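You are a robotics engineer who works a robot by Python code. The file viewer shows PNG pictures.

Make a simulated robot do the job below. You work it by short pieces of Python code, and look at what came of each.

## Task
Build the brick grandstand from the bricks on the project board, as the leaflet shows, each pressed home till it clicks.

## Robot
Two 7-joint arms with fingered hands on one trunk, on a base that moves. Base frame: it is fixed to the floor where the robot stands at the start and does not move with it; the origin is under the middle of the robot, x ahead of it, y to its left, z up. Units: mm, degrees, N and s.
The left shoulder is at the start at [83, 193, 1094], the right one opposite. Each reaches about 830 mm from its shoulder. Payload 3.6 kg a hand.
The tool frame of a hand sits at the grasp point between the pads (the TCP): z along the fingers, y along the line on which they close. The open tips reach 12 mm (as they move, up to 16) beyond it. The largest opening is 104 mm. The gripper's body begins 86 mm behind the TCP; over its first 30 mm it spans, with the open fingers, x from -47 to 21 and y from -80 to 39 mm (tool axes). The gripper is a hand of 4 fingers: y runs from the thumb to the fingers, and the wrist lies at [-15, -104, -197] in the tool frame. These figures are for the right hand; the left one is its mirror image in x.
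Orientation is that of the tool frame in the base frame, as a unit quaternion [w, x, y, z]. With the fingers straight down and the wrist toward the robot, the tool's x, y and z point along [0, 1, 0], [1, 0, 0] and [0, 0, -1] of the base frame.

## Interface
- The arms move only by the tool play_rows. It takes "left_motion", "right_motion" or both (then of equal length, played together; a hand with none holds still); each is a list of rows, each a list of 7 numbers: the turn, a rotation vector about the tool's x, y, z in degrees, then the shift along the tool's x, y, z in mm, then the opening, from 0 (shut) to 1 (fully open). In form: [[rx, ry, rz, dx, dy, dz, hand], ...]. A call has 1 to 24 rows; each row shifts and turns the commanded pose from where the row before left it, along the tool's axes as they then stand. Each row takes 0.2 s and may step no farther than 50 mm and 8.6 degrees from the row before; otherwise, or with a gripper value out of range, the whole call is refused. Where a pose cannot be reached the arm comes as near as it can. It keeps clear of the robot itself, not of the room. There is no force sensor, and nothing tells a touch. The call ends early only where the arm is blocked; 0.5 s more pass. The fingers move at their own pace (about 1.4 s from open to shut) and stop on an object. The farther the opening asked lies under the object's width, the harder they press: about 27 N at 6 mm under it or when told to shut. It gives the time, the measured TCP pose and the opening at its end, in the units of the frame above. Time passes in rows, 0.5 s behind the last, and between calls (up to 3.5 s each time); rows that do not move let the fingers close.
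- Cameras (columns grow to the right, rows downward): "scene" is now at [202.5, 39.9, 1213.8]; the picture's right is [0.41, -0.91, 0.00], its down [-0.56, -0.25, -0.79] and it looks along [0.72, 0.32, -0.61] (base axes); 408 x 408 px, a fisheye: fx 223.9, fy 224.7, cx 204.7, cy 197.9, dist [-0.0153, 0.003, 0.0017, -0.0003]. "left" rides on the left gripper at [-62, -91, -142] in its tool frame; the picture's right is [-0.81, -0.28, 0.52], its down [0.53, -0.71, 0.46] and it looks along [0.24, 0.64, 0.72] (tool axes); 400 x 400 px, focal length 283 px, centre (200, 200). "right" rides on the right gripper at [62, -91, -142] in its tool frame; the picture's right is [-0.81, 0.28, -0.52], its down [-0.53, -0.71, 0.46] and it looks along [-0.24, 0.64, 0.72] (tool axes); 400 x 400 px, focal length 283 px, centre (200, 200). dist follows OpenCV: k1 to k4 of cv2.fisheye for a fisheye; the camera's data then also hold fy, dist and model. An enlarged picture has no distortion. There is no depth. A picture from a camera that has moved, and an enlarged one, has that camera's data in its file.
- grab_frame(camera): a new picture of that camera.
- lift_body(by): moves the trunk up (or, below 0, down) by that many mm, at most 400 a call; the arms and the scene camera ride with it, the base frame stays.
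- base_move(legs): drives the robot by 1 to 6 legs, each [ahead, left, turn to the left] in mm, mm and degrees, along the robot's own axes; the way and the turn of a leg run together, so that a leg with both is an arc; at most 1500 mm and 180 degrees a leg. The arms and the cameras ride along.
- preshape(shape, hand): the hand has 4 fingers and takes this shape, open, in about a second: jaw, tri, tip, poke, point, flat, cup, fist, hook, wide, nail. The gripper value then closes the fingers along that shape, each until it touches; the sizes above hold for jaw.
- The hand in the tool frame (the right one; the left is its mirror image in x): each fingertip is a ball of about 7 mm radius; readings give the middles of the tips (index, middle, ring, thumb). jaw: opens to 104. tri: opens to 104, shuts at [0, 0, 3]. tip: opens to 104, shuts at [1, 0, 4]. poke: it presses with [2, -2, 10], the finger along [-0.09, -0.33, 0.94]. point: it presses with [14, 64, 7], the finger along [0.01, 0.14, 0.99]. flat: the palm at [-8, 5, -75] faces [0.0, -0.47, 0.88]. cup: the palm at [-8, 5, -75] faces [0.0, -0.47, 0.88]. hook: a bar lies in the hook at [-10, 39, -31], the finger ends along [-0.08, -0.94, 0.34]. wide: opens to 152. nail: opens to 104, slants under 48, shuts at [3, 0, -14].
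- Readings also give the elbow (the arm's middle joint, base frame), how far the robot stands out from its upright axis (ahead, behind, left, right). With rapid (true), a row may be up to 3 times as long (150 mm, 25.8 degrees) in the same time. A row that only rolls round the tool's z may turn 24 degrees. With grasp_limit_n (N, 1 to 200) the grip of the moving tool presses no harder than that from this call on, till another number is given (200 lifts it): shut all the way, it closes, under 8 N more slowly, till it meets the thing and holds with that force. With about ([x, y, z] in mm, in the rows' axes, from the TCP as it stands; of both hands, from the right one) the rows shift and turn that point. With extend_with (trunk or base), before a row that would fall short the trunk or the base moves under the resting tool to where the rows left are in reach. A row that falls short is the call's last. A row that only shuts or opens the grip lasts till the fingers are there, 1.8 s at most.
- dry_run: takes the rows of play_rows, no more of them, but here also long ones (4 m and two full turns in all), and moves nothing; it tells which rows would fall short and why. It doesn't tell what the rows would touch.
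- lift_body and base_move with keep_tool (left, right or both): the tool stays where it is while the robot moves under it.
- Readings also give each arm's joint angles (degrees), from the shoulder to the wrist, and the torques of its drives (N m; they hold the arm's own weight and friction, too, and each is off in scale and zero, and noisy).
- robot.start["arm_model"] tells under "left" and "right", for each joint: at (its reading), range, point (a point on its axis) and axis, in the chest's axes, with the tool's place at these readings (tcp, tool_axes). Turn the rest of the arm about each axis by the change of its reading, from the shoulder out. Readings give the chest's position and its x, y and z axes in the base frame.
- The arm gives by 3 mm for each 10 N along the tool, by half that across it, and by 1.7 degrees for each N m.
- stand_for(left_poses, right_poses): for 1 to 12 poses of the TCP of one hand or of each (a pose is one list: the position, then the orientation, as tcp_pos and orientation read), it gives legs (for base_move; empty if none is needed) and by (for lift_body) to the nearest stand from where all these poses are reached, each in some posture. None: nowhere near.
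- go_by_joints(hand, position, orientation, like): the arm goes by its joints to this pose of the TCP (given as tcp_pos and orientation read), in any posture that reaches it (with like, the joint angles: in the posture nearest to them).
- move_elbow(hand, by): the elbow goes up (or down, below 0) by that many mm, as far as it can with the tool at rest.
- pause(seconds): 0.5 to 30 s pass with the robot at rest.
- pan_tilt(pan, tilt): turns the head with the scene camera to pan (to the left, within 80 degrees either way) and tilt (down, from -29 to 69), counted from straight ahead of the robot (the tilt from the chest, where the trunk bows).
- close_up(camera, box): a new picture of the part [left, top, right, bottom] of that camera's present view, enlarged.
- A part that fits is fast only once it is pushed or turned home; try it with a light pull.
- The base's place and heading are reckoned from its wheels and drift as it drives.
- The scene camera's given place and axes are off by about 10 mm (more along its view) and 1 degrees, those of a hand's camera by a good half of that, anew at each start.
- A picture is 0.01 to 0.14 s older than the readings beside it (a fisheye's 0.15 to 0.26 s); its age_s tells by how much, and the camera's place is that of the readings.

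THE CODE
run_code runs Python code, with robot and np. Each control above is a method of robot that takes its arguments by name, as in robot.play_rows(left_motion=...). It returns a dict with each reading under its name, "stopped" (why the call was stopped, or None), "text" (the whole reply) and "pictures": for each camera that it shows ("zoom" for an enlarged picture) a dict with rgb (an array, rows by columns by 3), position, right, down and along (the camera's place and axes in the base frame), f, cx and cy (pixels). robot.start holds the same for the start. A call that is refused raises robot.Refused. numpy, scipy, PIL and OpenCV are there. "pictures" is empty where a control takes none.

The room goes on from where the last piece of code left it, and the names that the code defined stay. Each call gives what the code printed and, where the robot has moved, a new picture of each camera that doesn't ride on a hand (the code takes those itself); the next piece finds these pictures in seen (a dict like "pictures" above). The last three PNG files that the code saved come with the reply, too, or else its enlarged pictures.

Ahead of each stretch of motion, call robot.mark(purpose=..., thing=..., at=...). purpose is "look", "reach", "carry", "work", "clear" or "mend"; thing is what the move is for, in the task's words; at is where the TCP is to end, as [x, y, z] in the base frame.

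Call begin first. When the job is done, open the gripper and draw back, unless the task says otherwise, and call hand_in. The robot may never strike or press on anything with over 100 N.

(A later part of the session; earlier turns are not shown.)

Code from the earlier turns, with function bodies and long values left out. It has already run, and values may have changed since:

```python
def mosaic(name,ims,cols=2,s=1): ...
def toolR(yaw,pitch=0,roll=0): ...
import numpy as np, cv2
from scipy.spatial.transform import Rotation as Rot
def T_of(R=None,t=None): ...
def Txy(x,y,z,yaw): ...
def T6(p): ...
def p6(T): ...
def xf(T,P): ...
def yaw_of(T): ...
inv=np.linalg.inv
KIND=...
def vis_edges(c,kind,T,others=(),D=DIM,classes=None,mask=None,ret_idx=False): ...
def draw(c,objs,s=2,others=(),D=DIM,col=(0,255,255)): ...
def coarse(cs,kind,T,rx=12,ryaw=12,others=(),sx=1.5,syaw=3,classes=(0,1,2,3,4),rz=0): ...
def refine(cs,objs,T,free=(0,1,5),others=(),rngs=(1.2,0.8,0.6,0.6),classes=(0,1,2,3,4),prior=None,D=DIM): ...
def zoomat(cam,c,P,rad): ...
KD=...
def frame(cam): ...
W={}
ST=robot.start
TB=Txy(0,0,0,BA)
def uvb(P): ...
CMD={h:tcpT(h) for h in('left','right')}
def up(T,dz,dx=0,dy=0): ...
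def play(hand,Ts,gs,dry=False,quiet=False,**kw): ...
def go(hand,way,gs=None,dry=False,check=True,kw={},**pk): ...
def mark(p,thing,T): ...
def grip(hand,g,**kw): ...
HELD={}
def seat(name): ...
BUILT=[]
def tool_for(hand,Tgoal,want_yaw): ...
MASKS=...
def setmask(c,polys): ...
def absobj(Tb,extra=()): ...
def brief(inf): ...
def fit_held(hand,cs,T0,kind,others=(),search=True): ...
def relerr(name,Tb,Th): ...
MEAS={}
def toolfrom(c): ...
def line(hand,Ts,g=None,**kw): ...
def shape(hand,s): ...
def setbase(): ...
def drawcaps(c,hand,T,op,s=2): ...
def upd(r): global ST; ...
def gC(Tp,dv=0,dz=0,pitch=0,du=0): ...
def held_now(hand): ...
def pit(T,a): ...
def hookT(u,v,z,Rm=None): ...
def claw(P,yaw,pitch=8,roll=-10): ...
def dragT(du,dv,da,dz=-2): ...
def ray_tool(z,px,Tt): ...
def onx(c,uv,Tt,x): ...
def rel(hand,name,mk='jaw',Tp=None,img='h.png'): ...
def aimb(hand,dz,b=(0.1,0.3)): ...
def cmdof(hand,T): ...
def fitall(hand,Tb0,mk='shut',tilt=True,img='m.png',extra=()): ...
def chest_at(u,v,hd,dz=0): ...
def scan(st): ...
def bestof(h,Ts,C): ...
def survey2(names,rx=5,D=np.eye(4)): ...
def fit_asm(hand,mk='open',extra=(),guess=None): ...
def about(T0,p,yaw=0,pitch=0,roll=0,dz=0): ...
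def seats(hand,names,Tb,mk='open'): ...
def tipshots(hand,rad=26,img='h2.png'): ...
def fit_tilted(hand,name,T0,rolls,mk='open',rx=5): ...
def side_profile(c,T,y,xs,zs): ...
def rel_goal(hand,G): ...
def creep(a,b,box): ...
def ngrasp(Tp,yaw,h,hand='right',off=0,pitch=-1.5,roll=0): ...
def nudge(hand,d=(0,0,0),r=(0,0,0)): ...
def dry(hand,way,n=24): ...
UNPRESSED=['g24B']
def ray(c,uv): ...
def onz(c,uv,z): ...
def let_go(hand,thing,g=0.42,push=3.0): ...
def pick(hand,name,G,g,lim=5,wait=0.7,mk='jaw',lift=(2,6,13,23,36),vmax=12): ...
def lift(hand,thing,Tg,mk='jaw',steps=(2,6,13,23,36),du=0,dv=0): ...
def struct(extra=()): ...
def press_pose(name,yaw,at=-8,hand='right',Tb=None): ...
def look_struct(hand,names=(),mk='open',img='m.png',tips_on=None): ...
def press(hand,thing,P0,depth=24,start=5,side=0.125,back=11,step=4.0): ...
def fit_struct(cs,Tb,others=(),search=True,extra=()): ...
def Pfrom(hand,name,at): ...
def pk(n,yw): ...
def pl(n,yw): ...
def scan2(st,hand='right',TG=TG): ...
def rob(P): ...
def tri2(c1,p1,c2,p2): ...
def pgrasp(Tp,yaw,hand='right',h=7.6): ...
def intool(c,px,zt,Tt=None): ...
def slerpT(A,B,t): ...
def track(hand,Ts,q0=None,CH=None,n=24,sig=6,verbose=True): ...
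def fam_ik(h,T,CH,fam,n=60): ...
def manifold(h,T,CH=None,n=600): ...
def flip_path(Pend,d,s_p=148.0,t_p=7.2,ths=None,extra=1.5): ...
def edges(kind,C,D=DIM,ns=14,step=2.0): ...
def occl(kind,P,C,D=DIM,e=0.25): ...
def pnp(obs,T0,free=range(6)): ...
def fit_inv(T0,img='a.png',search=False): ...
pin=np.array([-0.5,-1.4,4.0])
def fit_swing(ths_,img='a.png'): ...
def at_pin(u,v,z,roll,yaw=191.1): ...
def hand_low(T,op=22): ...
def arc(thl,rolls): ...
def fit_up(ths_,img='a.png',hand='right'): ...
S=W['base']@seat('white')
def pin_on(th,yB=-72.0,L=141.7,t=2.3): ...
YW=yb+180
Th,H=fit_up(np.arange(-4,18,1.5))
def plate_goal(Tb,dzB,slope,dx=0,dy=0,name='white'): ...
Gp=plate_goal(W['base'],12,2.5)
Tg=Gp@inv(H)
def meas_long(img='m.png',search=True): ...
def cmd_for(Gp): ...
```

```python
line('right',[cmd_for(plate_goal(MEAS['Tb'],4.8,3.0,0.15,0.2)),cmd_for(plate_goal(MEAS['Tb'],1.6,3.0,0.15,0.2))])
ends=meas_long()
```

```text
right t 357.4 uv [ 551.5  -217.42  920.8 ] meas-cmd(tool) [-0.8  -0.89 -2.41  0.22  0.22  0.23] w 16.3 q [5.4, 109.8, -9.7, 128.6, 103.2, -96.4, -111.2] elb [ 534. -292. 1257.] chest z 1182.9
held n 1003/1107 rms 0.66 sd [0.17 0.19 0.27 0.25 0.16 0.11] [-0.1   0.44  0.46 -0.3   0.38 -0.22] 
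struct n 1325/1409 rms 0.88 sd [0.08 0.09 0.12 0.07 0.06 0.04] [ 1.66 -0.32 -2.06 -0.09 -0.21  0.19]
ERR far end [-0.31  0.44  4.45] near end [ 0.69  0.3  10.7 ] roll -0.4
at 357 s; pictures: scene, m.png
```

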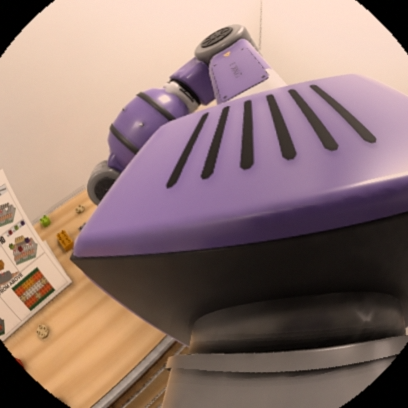

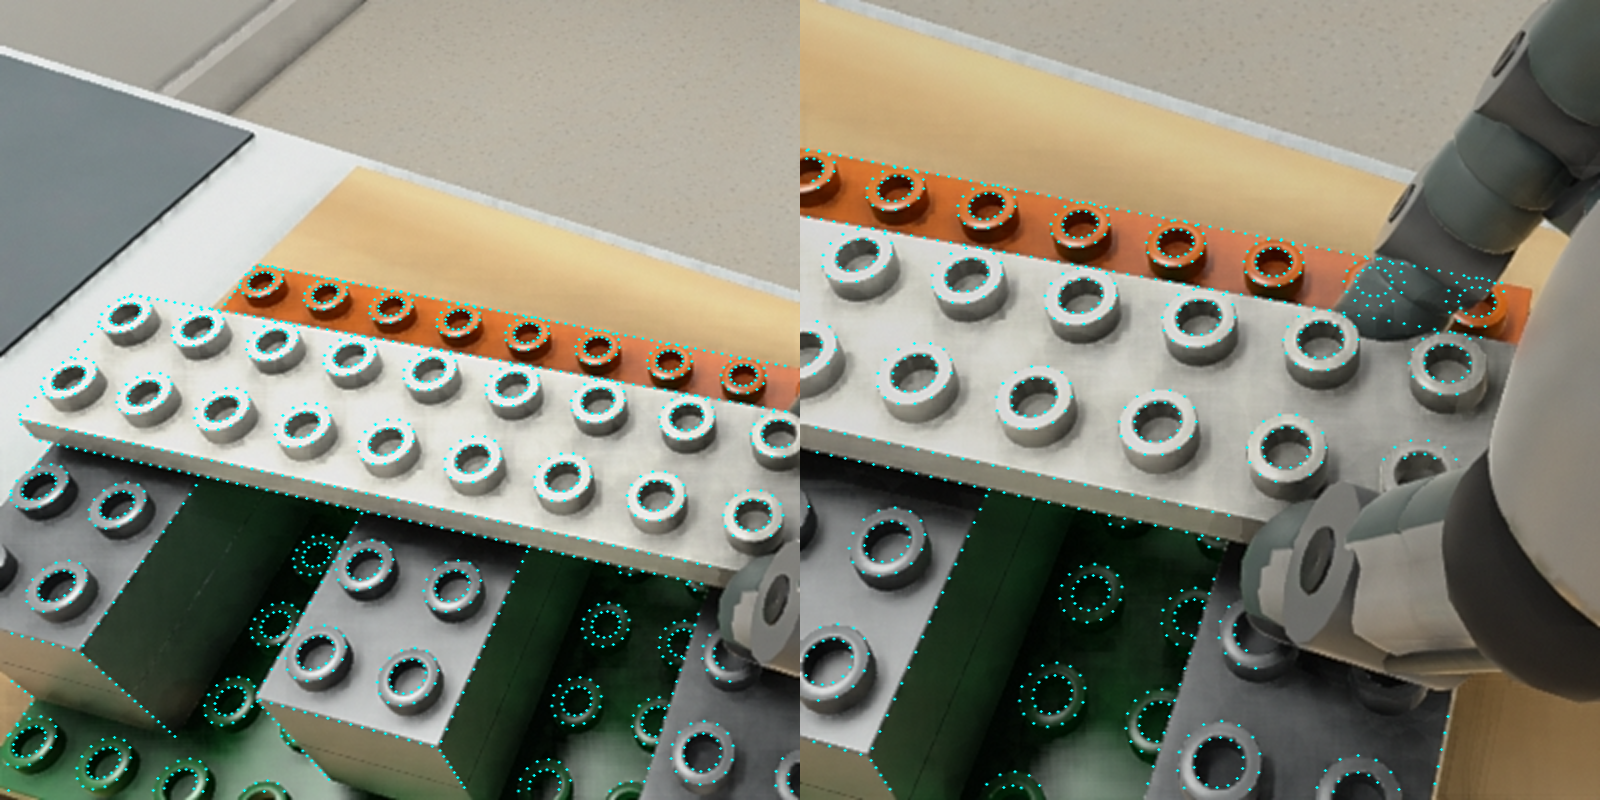

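```python
Tc=CMD['right'].copy(); T1=about(Tc,pin,roll=-3.0,dz=1.2); T1[:3,3]+=MEAS['Tb'][:3,:3]@[-0.4,-0.2,0]
line('right',[T1,T1],quiet=True)
grip('right',0.315)
H=HELD['right'][1]; c0=frame('right'); HELD['right']=('white',inv(toolfrom(c0))@plate_goal(MEAS['Tb'],3.6,0.3))
ends=meas_long()
```

```text
grip 36.3 [[-0.2, 23.7, 3.5], [-7.7, -4.2, -48.2], [-25.0, -6.6, -55.4], [0.1, -26.0, 3.0]] None
held n 964/1061 rms 0.62 sd [0.13 0.18 0.26 0.27 0.18 0.11] [-0.38 -0.32  0.4   0.04  0.43 -1.16] 
struct n 711/1349 rms 1.32 sd [0.12 0.15 0.2  0.12 0.11 0.07] [ 4.93 -0.88 -0.92  0.1   0.2  -0.44]
ERR far end [-3.97  0.32  3.65] near end [-2.62  0.31  2.85] roll -0.4
at 360 s; pictures: scene, m.png
```

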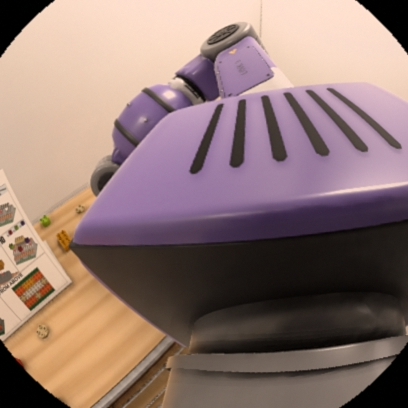

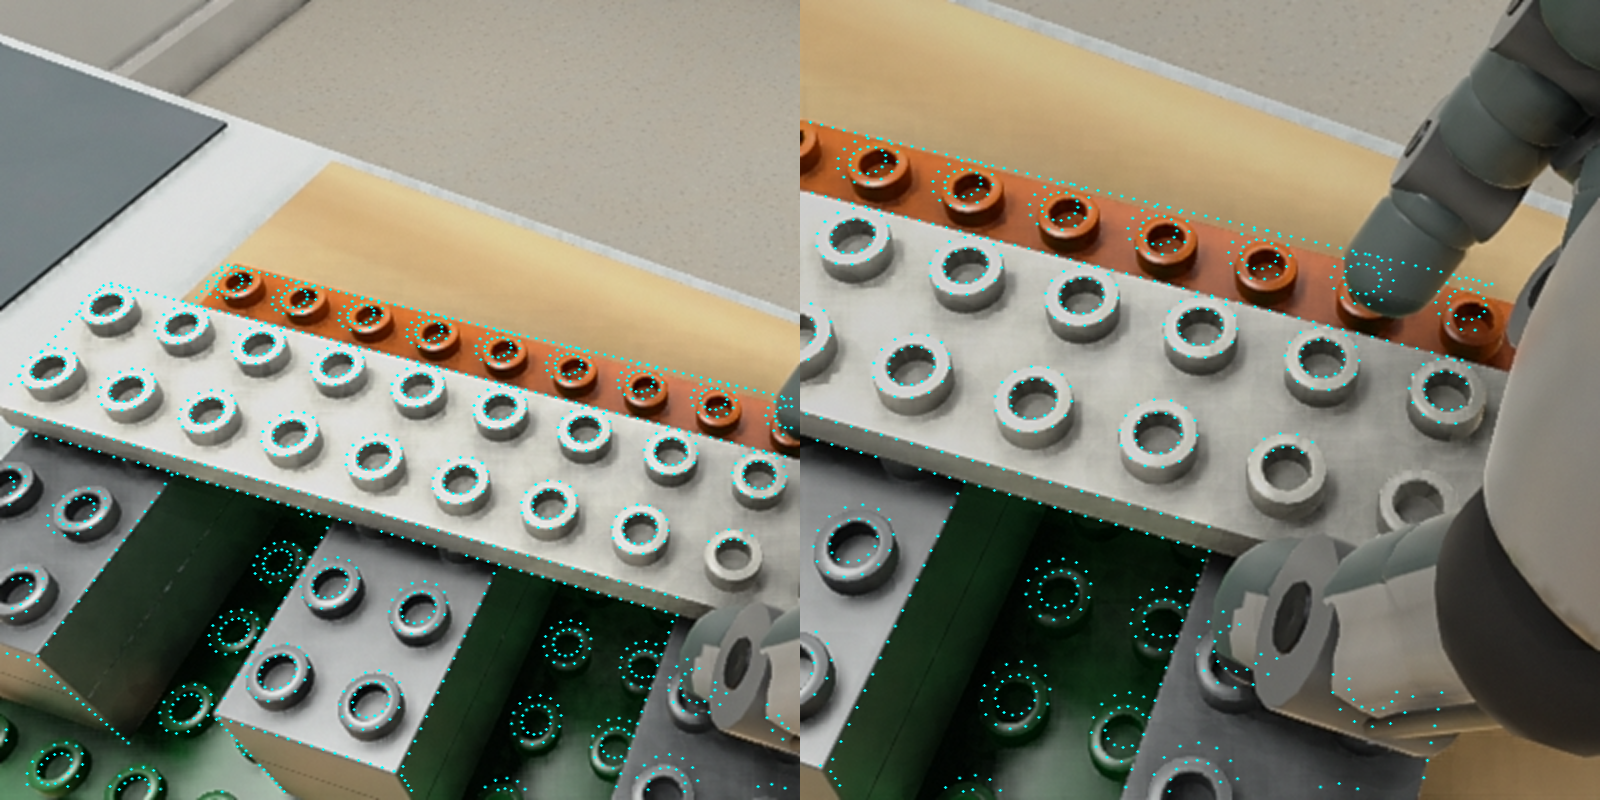

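```python
def wide_struct(cs,T0,others=(),dxs=(-3,0,3,6,9),dys=(-3,0,3),yaws=(-3,-1.5,0,1.5,3)):
    ob=struct(); best=None
    k,Tr=max(ob,key=lambda o:(len(vis_edges(cs[0],o[0],T0@o[1],[(a,T0@b) for a,b in ob if b is not o[1]]+list(others))[0])))
    cand=[]
    for o in ob[1:]:
        oth=[(a,T0@b) for a,b in ob if b is not o[1]]+list(others)
        if sum(len(vis_edges(c,o[0],T0@o[1],oth)[0]) for c in cs)<120: continue
        Tk,s_=coarse(cs,o[0],T0@o[1],rx=7,ryaw=4,sx=1,syaw=1,others=oth); cand.append(Tk@inv(o[1]))
    for T in cand:
        T,inf=refine(cs,ob,T,free=(0,1,5),others=others,rngs=(2.2,1.6,1.2),prior=[8,8,3]); T,inf=refine(cs,ob,T,free=range(6),others=others,rngs=(1.0,0.7,0.6),prior=[8,8,4,.4,.4,3])
        if best is None or inf['n']/inf['tot']>best[1]['n']/best[1]['tot']: best=(T,inf)
    return best
c0=frame('right'); Th=MEAS['Th']; zs=[setmask(zoomat('right',c0,xf(Th,[[x,-12,0]])[0],r),MASKS['open']) for x,r in ((42,52),(-40,62))]
Tb,inf=wide_struct(zs,W['base'],[('p210',Th)]); print(brief(inf),p6(inv(W['base'])@Tb))
print(xf(inv(Tb)@Th,[[-72,0,0],[72,0,0]])-xf(seat('white'),[[-72,0,0],[72,0,0]]))
mosaic('m.png',[draw(z,[('p210',Th)]+absobj(Tb),2) for z in zs[::-1]],2,1)
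```

```text
n 1694/1886 rms 0.93 sd [0.06 0.07 0.11 0.07 0.06 0.04] [ 5.31 -0.44 -1.54 -0.02 -0.15 -1.68]
[[-2.5  -0.3   4.13]
 [-4.27 -0.32  3.64]]
at 360 s; pictures: m.png
```

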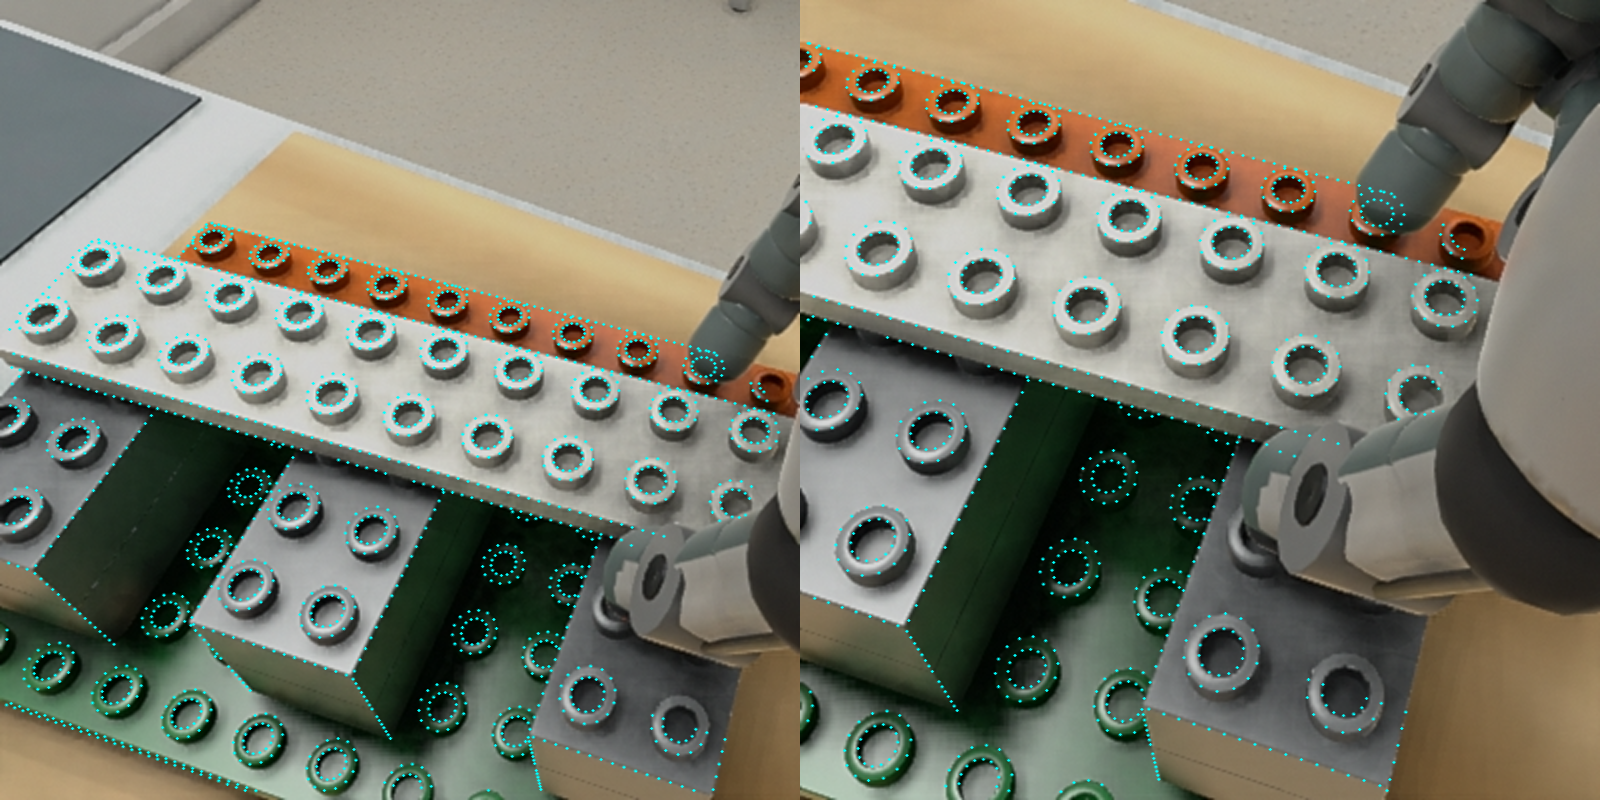

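```python
MEAS['Tb']=Tb; setbase(); W['white']=Th; HELD.pop('right')
Tt=toolfrom(c0); off=CMD['right'][:3,3]-Tt[:3,3]; print(off)
def pinch_at(Tp,s,h,roll,yaw,pin=np.array([0,-1.2,3.6])):
    a=yaw_of(inv(TB)@Tp); k=round((yaw-a-90)/180); R_=TB[:3,:3]@toolR(a+90+180*k,0,roll); return T_of(R_,xf(Tp,[[s,0,h]])[0]-R_@pin)
G=pinch_at(Th,32,4.0,8,188)
mark('mend','white 2x10 plate',G)
T1=CMD['right'].copy(); T1[:3,3]+=[0,0,7]; T1[:3,3]-=T1[:3,2]*5
go('right',[T1,up(G,19)],[0.33,0.40],vmax=12,wmax=5,rad=6)
c0=frame('right'); Tt=toolfrom(c0)
HELD['right']=('white',inv(Tt)@Th); ends=meas_long(); print(xf(inv(MEAS['Th'])@Tt,ST['right_fingertips']).round(1)[[0,3]])
```

```text
[-0.21 -0.74  1.49]
8 rows: every row is in reach
right t 361.4 uv [ 556.33 -249.53  934.4 ] meas-cmd(tool) [-0.3   1.09 -0.21 -0.09  0.05  0.28] w 42.0 q [37.2, 119.9, -44.1, 120.9, 116.3, -84.7, -151.2] elb [ 463. -307. 1311.] chest z 1182.8
held n 785/833 rms 0.61 sd [0.04 0.16 0.24 0.3  0.24 0.15] [-1.42  1.07  0.49  0.5  -0.59  0.69] 
struct n 1315/1463 rms 0.96 sd [0.07 0.05 0.11 0.08 0.07 0.04] [-0.41 -1.1   0.29  0.3   0.22  0.02]
ERR far end [-2.6  -0.35  3.98] near end [-6.07 -0.39  4.14] roll 0.1
[[ 34.3  27.9  21.1]
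 [ 33.2 -28.1  22.5]]
at 361 s; pictures: scene, m.png
```

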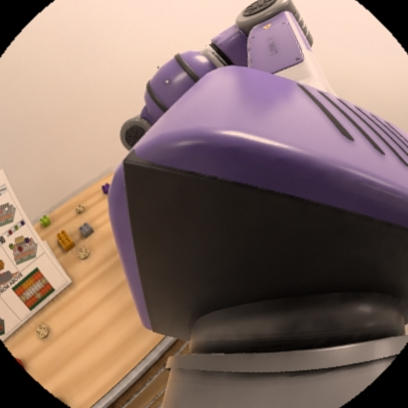

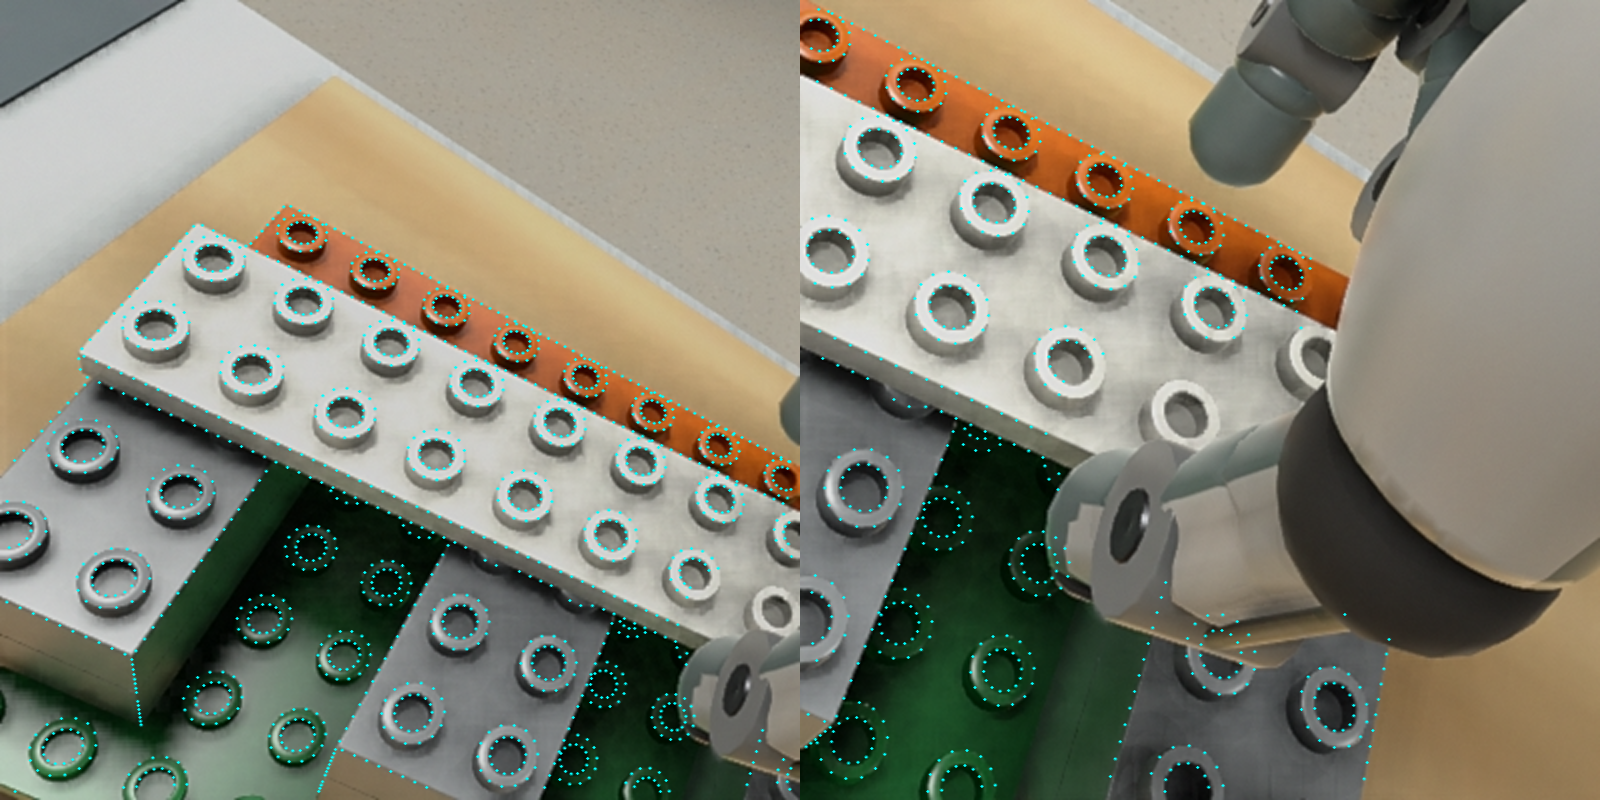

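```python
setbase(); Th=MEAS['Th']
G=MEAS['cmd']@inv(MEAS['Tt'])@pinch_at(Th,32,3.3,8,188)
line('right',[up(G,11),up(G,4),G])
grip('right',0,grasp_limit_n=2); upd(robot.pause(seconds=0.6))
c0=frame('right'); Tt=toolfrom(c0)
HELD['right']=('white',inv(Tt)@Th); ends=meas_long(); print(xf(inv(MEAS['Th'])@Tt,ST['right_fingertips']).round(1)[[0,3]])
```

```text
right t 362.4 uv [ 557.24 -250.26  913.9 ] meas-cmd(tool) [-1.58 -0.92  1.24  0.14 -0.16  0.43] w 42.0 q [36.3, 117.8, -45.5, 120.8, 113.3, -82.4, -151.1] elb [ 471. -307. 1300.] chest z 1182.8
grip 29.0 [[-0.3, 22.4, 4.4], [-8.1, -2.9, -49.4], [-24.4, -7.7, -58.4], [0.1, -22.3, 2.9]] None
held n 797/830 rms 0.63 sd [0.04 0.16 0.21 0.28 0.23 0.15] [ 1.39 -0.15 -0.42 -0.7   0.45 -0.  ] 
struct n 1135/1260 rms 0.92 sd [0.08 0.06 0.1  0.09 0.07 0.05] [ 0.55  1.06 -0.36  0.05 -0.02 -0.13]
ERR far end [-2.68 -0.23  4.17] near end [-6.46 -0.28  3.87] roll -0.4
[[ 30.9  23.1   2.3]
 [ 30.7 -21.6   3.8]]
at 364 s; pictures: scene, m.png
```

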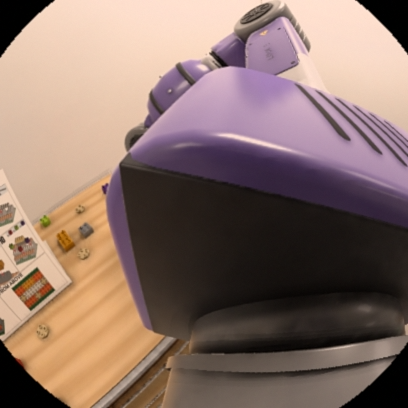

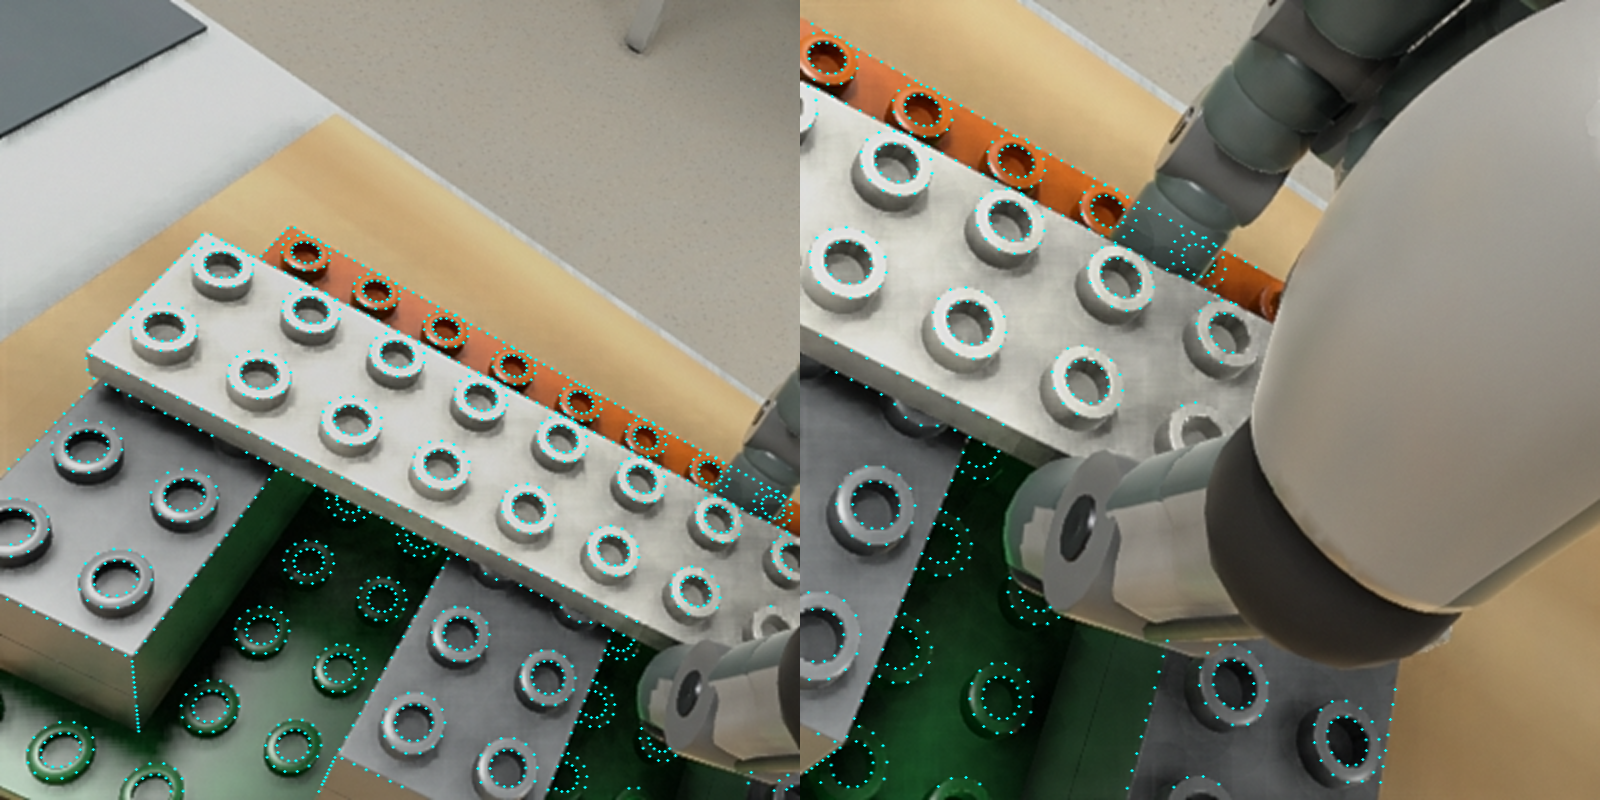

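```python
def flat_cmd(dx=0.0,dy=0.0,dz=0.0,gain=1.0,name='white',hand='right'):
    "planar correction of the commanded pose that brings the held piece over its seat"
    Tb,Th=MEAS['Tb'],MEAS['Th']; e=relerr(name,Tb,Th); R=Rot.from_euler('z',-e[5]*gain,degrees=True).as_matrix(); T=CMD[hand].copy()
    c=Th[:3,3]+T[:3,3]-MEAS['Tt'][:3,3]
    return T_of(R@T[:3,:3],c+R@(T[:3,3]-c)+Tb[:3,:3]@[(dx-e[0])*gain,(dy-e[1])*gain,dz])
line('right',[flat_cmd(0,0.1,0.2,0.5),flat_cmd(0,0.1,0.2,1.0)])
ends=meas_long()
```

```text
right t 365.1 uv [ 560.06 -250.36  915.7 ] meas-cmd(tool) [-0.62  1.71 -0.25  0.09 -0.05 -0.16] w 29.0 q [35.9, 117.0, -44.4, 119.4, 114.0, -83.4, -150.6] elb [ 473. -313. 1300.] chest z 1182.8
held n 787/817 rms 0.62 sd [0.04 0.16 0.22 0.27 0.23 0.16] [-0.08  0.13 -0.19  0.02 -0.24 -0.16] 
struct n 1131/1238 rms 0.92 sd [0.07 0.06 0.1  0.09 0.07 0.05] [ 0.44  0.31 -0.76 -0.1  -0.01 -0.1 ]
ERR far end [-0.13  0.07  3.87] near end [-0.87  0.07  4.2 ] roll -0.3
at 365 s; pictures: scene, m.png
```

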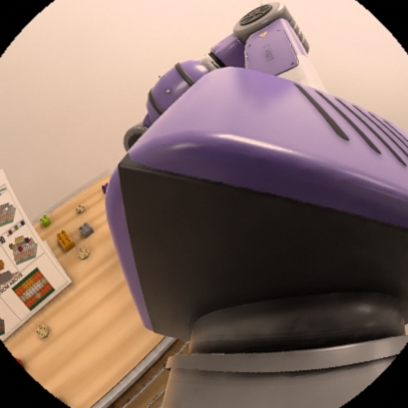

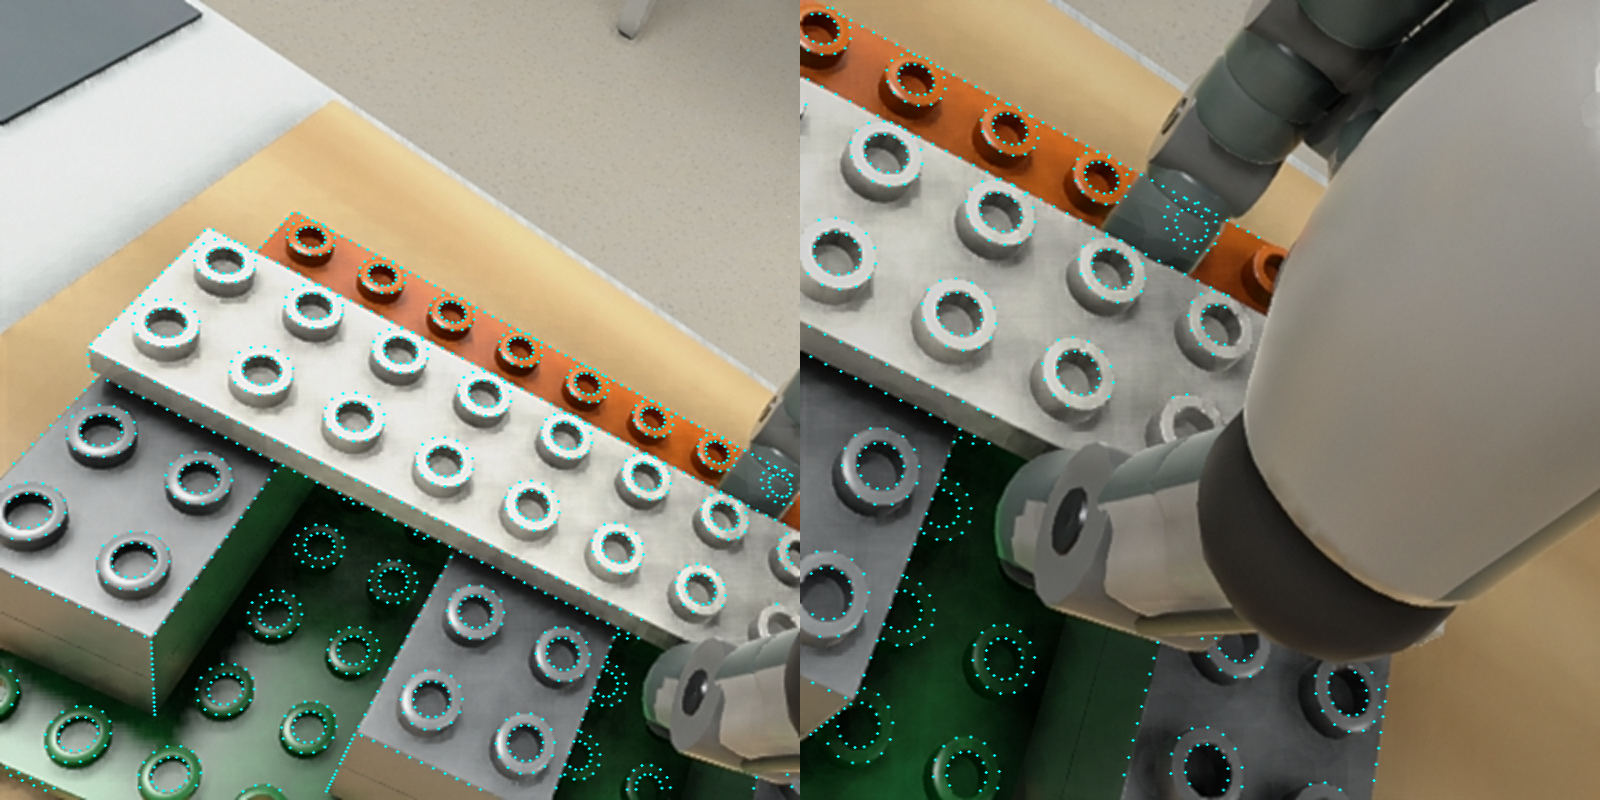

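```python
line('right',[flat_cmd(0.15,0.1,-0.3,1.1),flat_cmd(0.15,0.1,-2.2,1.1)])
ends=meas_long()
```

```text
right t 365.8 uv [ 563.41 -249.48  911.7 ] meas-cmd(tool) [-1.34 -0.82  1.48  0.06  0.11  0.09] w 29.5 q [35.7, 116.5, -44.3, 118.9, 114.0, -83.5, -150.3] elb [ 471. -314. 1292.] chest z 1182.8
held n 792/818 rms 0.62 sd [0.04 0.16 0.21 0.27 0.23 0.16] [-0.    0.21  0.97  0.52  0.19  0.03] 
struct n 779/1211 rms 1.35 sd [0.1  0.09 0.15 0.11 0.1  0.08] [ 1.94  0.53  0.1  -0.18 -0.07  0.47]
ERR far end [-1.82  0.61  3.11] near end [0.17 0.59 2.91] roll 0.3
at 366 s; pictures: scene, m.png
```

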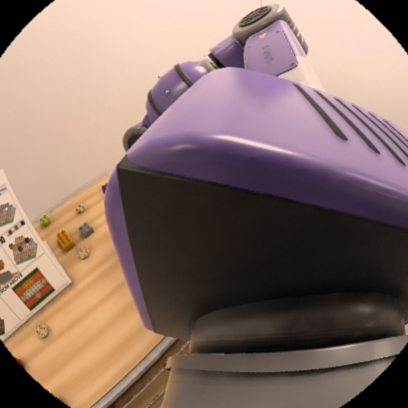

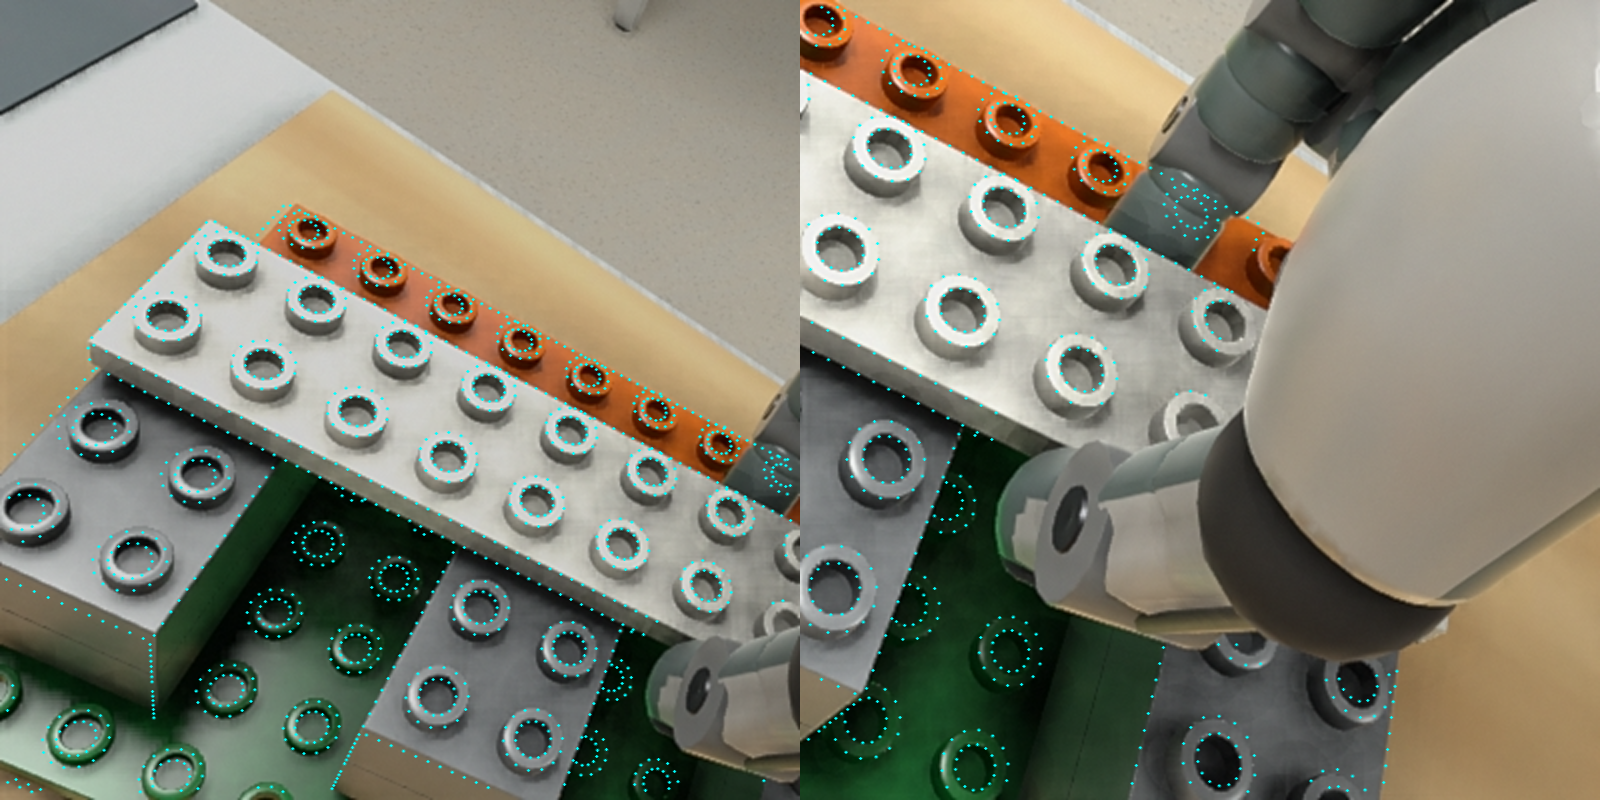

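```python
_fs2=fit_struct
def fit_struct(cs,Tb,others=(),search=True,extra=()):
    T,inf=_fs2(cs,Tb,others,False,extra)
    if inf['n']>0.86*inf['tot'] or not search: return T,inf
    best=(T,inf); b2=wide_struct(cs,Tb,others)
    if b2 and b2[1]['n']/b2[1]['tot']>inf['n']/inf['tot']: best=b2
    if best[1]['n']<0.8*best[1]['tot']:
        b3=_fs2(cs,Tb,others,True,extra)
        if b3[1]['n']/b3[1]['tot']>best[1]['n']/best[1]['tot']: best=b3
    return best
ends=meas_long()
```

```text
held n 799/824 rms 0.62 sd [0.04 0.16 0.21 0.27 0.23 0.15] [ 0.01 -0.01  0.02 -0.07 -0.02 -0.01] 
struct n 1135/1235 rms 0.93 sd [0.08 0.06 0.1  0.09 0.07 0.05] [ 1.3   1.11 -0.49 -0.18 -0.04 -0.35]
ERR far end [-0.19  0.01  3.68] near end [-0.24  0.01  3.55] roll 0.2
at 366 s; pictures: m.png
```

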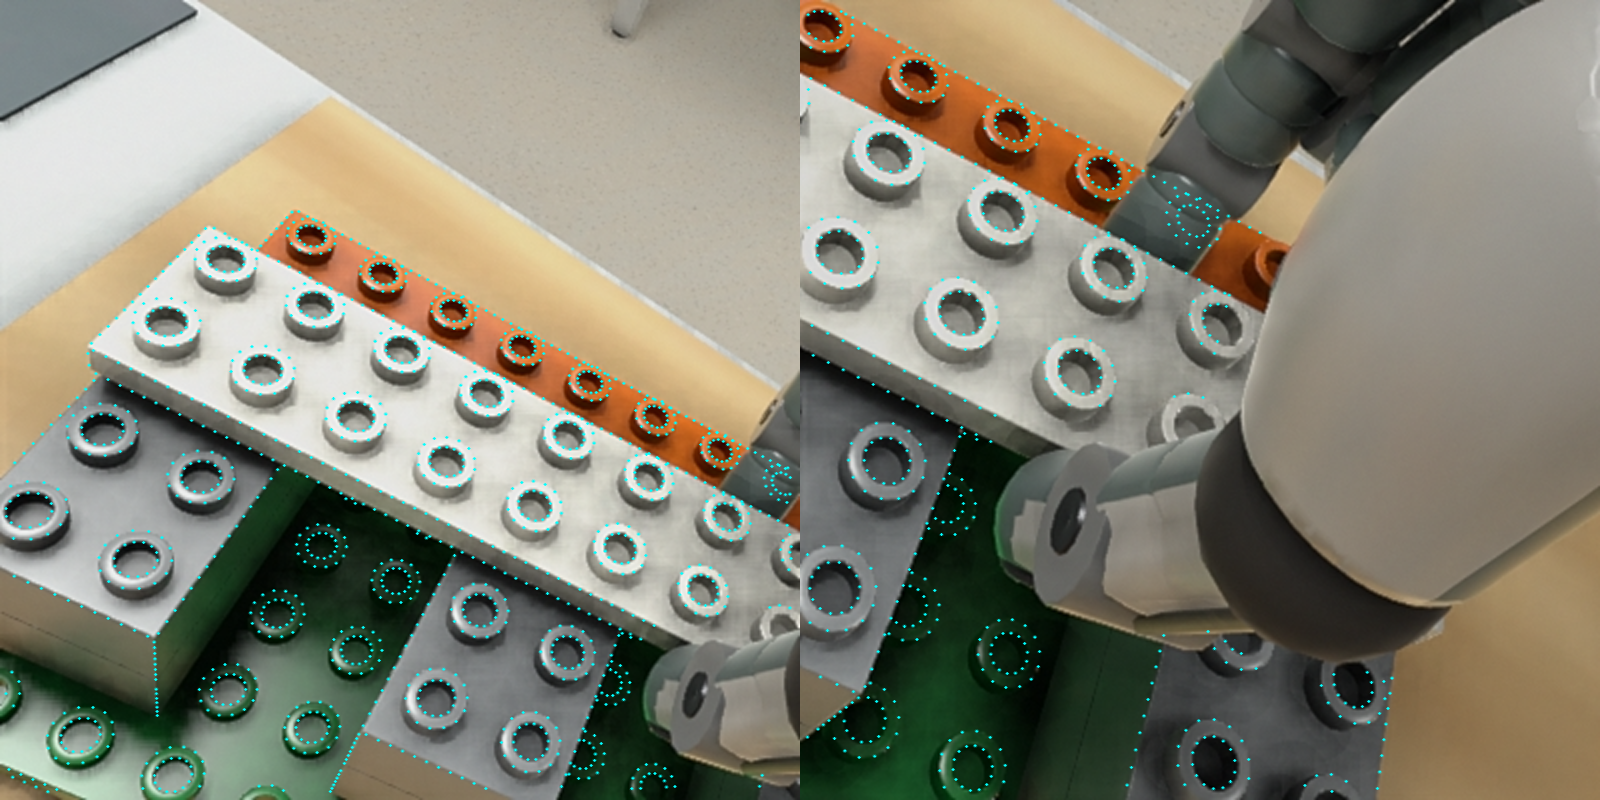

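```python
setbase(); BUILT.append('white'); UNPRESSED.append('white'); HELD.pop('right')
def struct(extra=()): return [('base',np.eye(4))]+[(KD[n],seat(n)@Txy(0,0,(3.5 if KIND[KD[n]][2]=='hp' else 2.6) if n in UNPRESSED else 0,0)) for n in list(BUILT)+list(extra)]
T0=up(CMD['right'],1.0); mark('clear','white 2x10 plate',up(T0,30))
play('right',[T0],[0.42],quiet=True); grip('right',0.42)
P0=press_pose('white',188,at=-8); print(uvb(P0[:3,3]),uvb(T0[:3,3]))
go('right',[up(T0,18),up(P0,32)],[0.45,0.9],vmax=14,rad=8,kw=dict(grasp_limit_n=20))
shape('right','nail')
mark('reach','white 2x10 plate',P0)
grip('right',0.02)
go('right',[up(P0,11)],[0.02],vmax=12,check=False,kw=dict(grasp_limit_n=1))
Tb=look_struct('right',['white'],tips_on='white')
```

```text
grip 41.9 [[0.4, 29.2, 3.2], [-7.8, -4.2, -47.3], [-25.0, -6.7, -55.9], [0.2, -29.6, 3.7]] None
[[ 563.34 -270.89  908.03]] [[ 562.71 -250.69  914.35]]
6 rows: every row is in reach
right t 368.6 uv [ 564.09 -271.02  938.1 ] meas-cmd(tool) [ 0.2  -0.8   1.9  -0.    0.06  0.31] w 93.7 q [41.2, 119.8, -50.0, 112.1, 121.6, -87.6, -165.5] elb [ 455. -313. 1310.] chest z 1182.8
nail 96.9 [[0.3, 58.2, 2.0], [-7.8, -4.2, -47.3], [-25.0, -6.7, -55.9], [0.2, -58.9, 1.9]] None
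grip 2.1 [[3.4, 4.6, -14.9], [-8.6, -3.8, -49.8], [-24.8, -7.3, -57.4], [3.3, -7.9, -17.5]] None
right t 375.0 uv [ 563.8  -271.55  918.3 ] meas-cmd(tool) [ 0.7  -0.42  0.71 -0.1   0.13  0.06] w 3.4 q [40.1, 117.3, -50.9, 111.6, 119.6, -85.6, -164.7] elb [ 465. -317. 1296.] chest z 1182.8
struct n 1649/1868 rms 0.95 sd [0.06 0.08 0.11 0.08 0.08 0.05] vs map [ 0.27  0.25 -1.11 -0.25 -0.14  0.17] uv [ 567.13 -280.81  859.21] 6.0
tips [[6.3, 10.0, 28.2], [7.7, -8.7, 29.0]]
ref n 1916/2106 rms 0.87 sd [0.06 0.06 0.09 0.07 0.07 0.04]
white [-0.18  0.02  3.86  0.25  0.57 -0.14] n 885/1084 rms 0.73 sd [0.06 0.17 0.2  0.29 0.19 0.15]
at 375 s; pictures: scene, m.png
```

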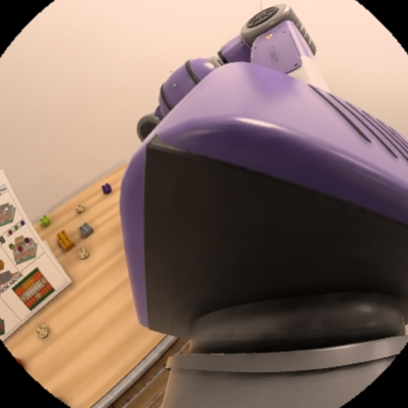

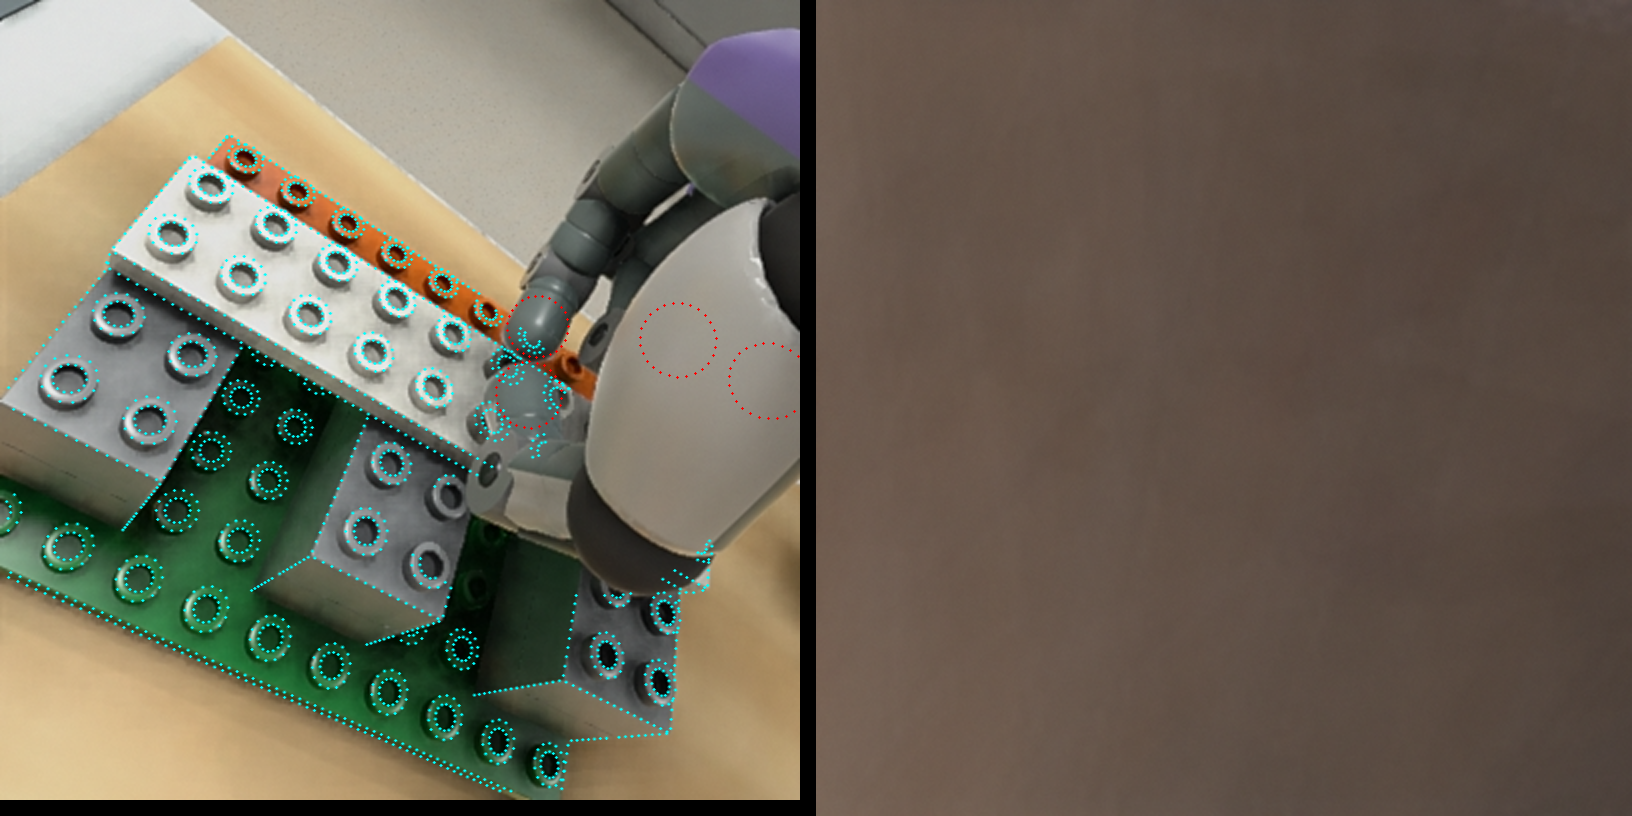

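```python
setbase()
P0=Pfrom('right','white',(0,8))
press('right','white 2x10 plate',P0,depth=25,side=0.16,back=12,start=6)
UNPRESSED.remove('white')
Tb=look_struct('right',['white'],tips_on='white')
```

```text
!! stopped in row 9 (right hand): the arm was blocked; the commanded pose is now the measured one ['stopped in row 9 (right hand): the arm was blocked; the commanded pose is now the measured one']
right t 378.1 uv [ 566.84 -271.94  906.3 ] meas-cmd(tool) [ 0.  0.  0.  0.  0. -0.] w 5.6 q [38.9, 114.7, -49.9, 110.2, 117.8, -86.1, -162.7] elb [ 470. -317. 1284.] chest z 1182.7
force(tool) [ 1.6  0.5 -2.2] tips [[3.8, 8.4, -14.9], [2.6, -9.6, -15.9]]
struct n 1639/1863 rms 0.85 sd [0.06 0.07 0.11 0.09 0.08 0.05] vs map [-1.34 -0.06 -0.09 -0.08  0.04 -0.02] uv [ 565.8  -281.01  859.12] 5.97
tips [[7.3, 9.4, 31.3], [8.7, -9.3, 30.4]]
ref n 1918/2124 rms 0.84 sd [0.06 0.06 0.09 0.07 0.06 0.04]
white [-0.01 -0.    0.29  0.32  0.66 -0.2 ] n 846/1035 rms 0.62 sd [0.06 0.2  0.26 0.28 0.29 0.2 ]
at 379 s; pictures: scene, p.png, m.png
```

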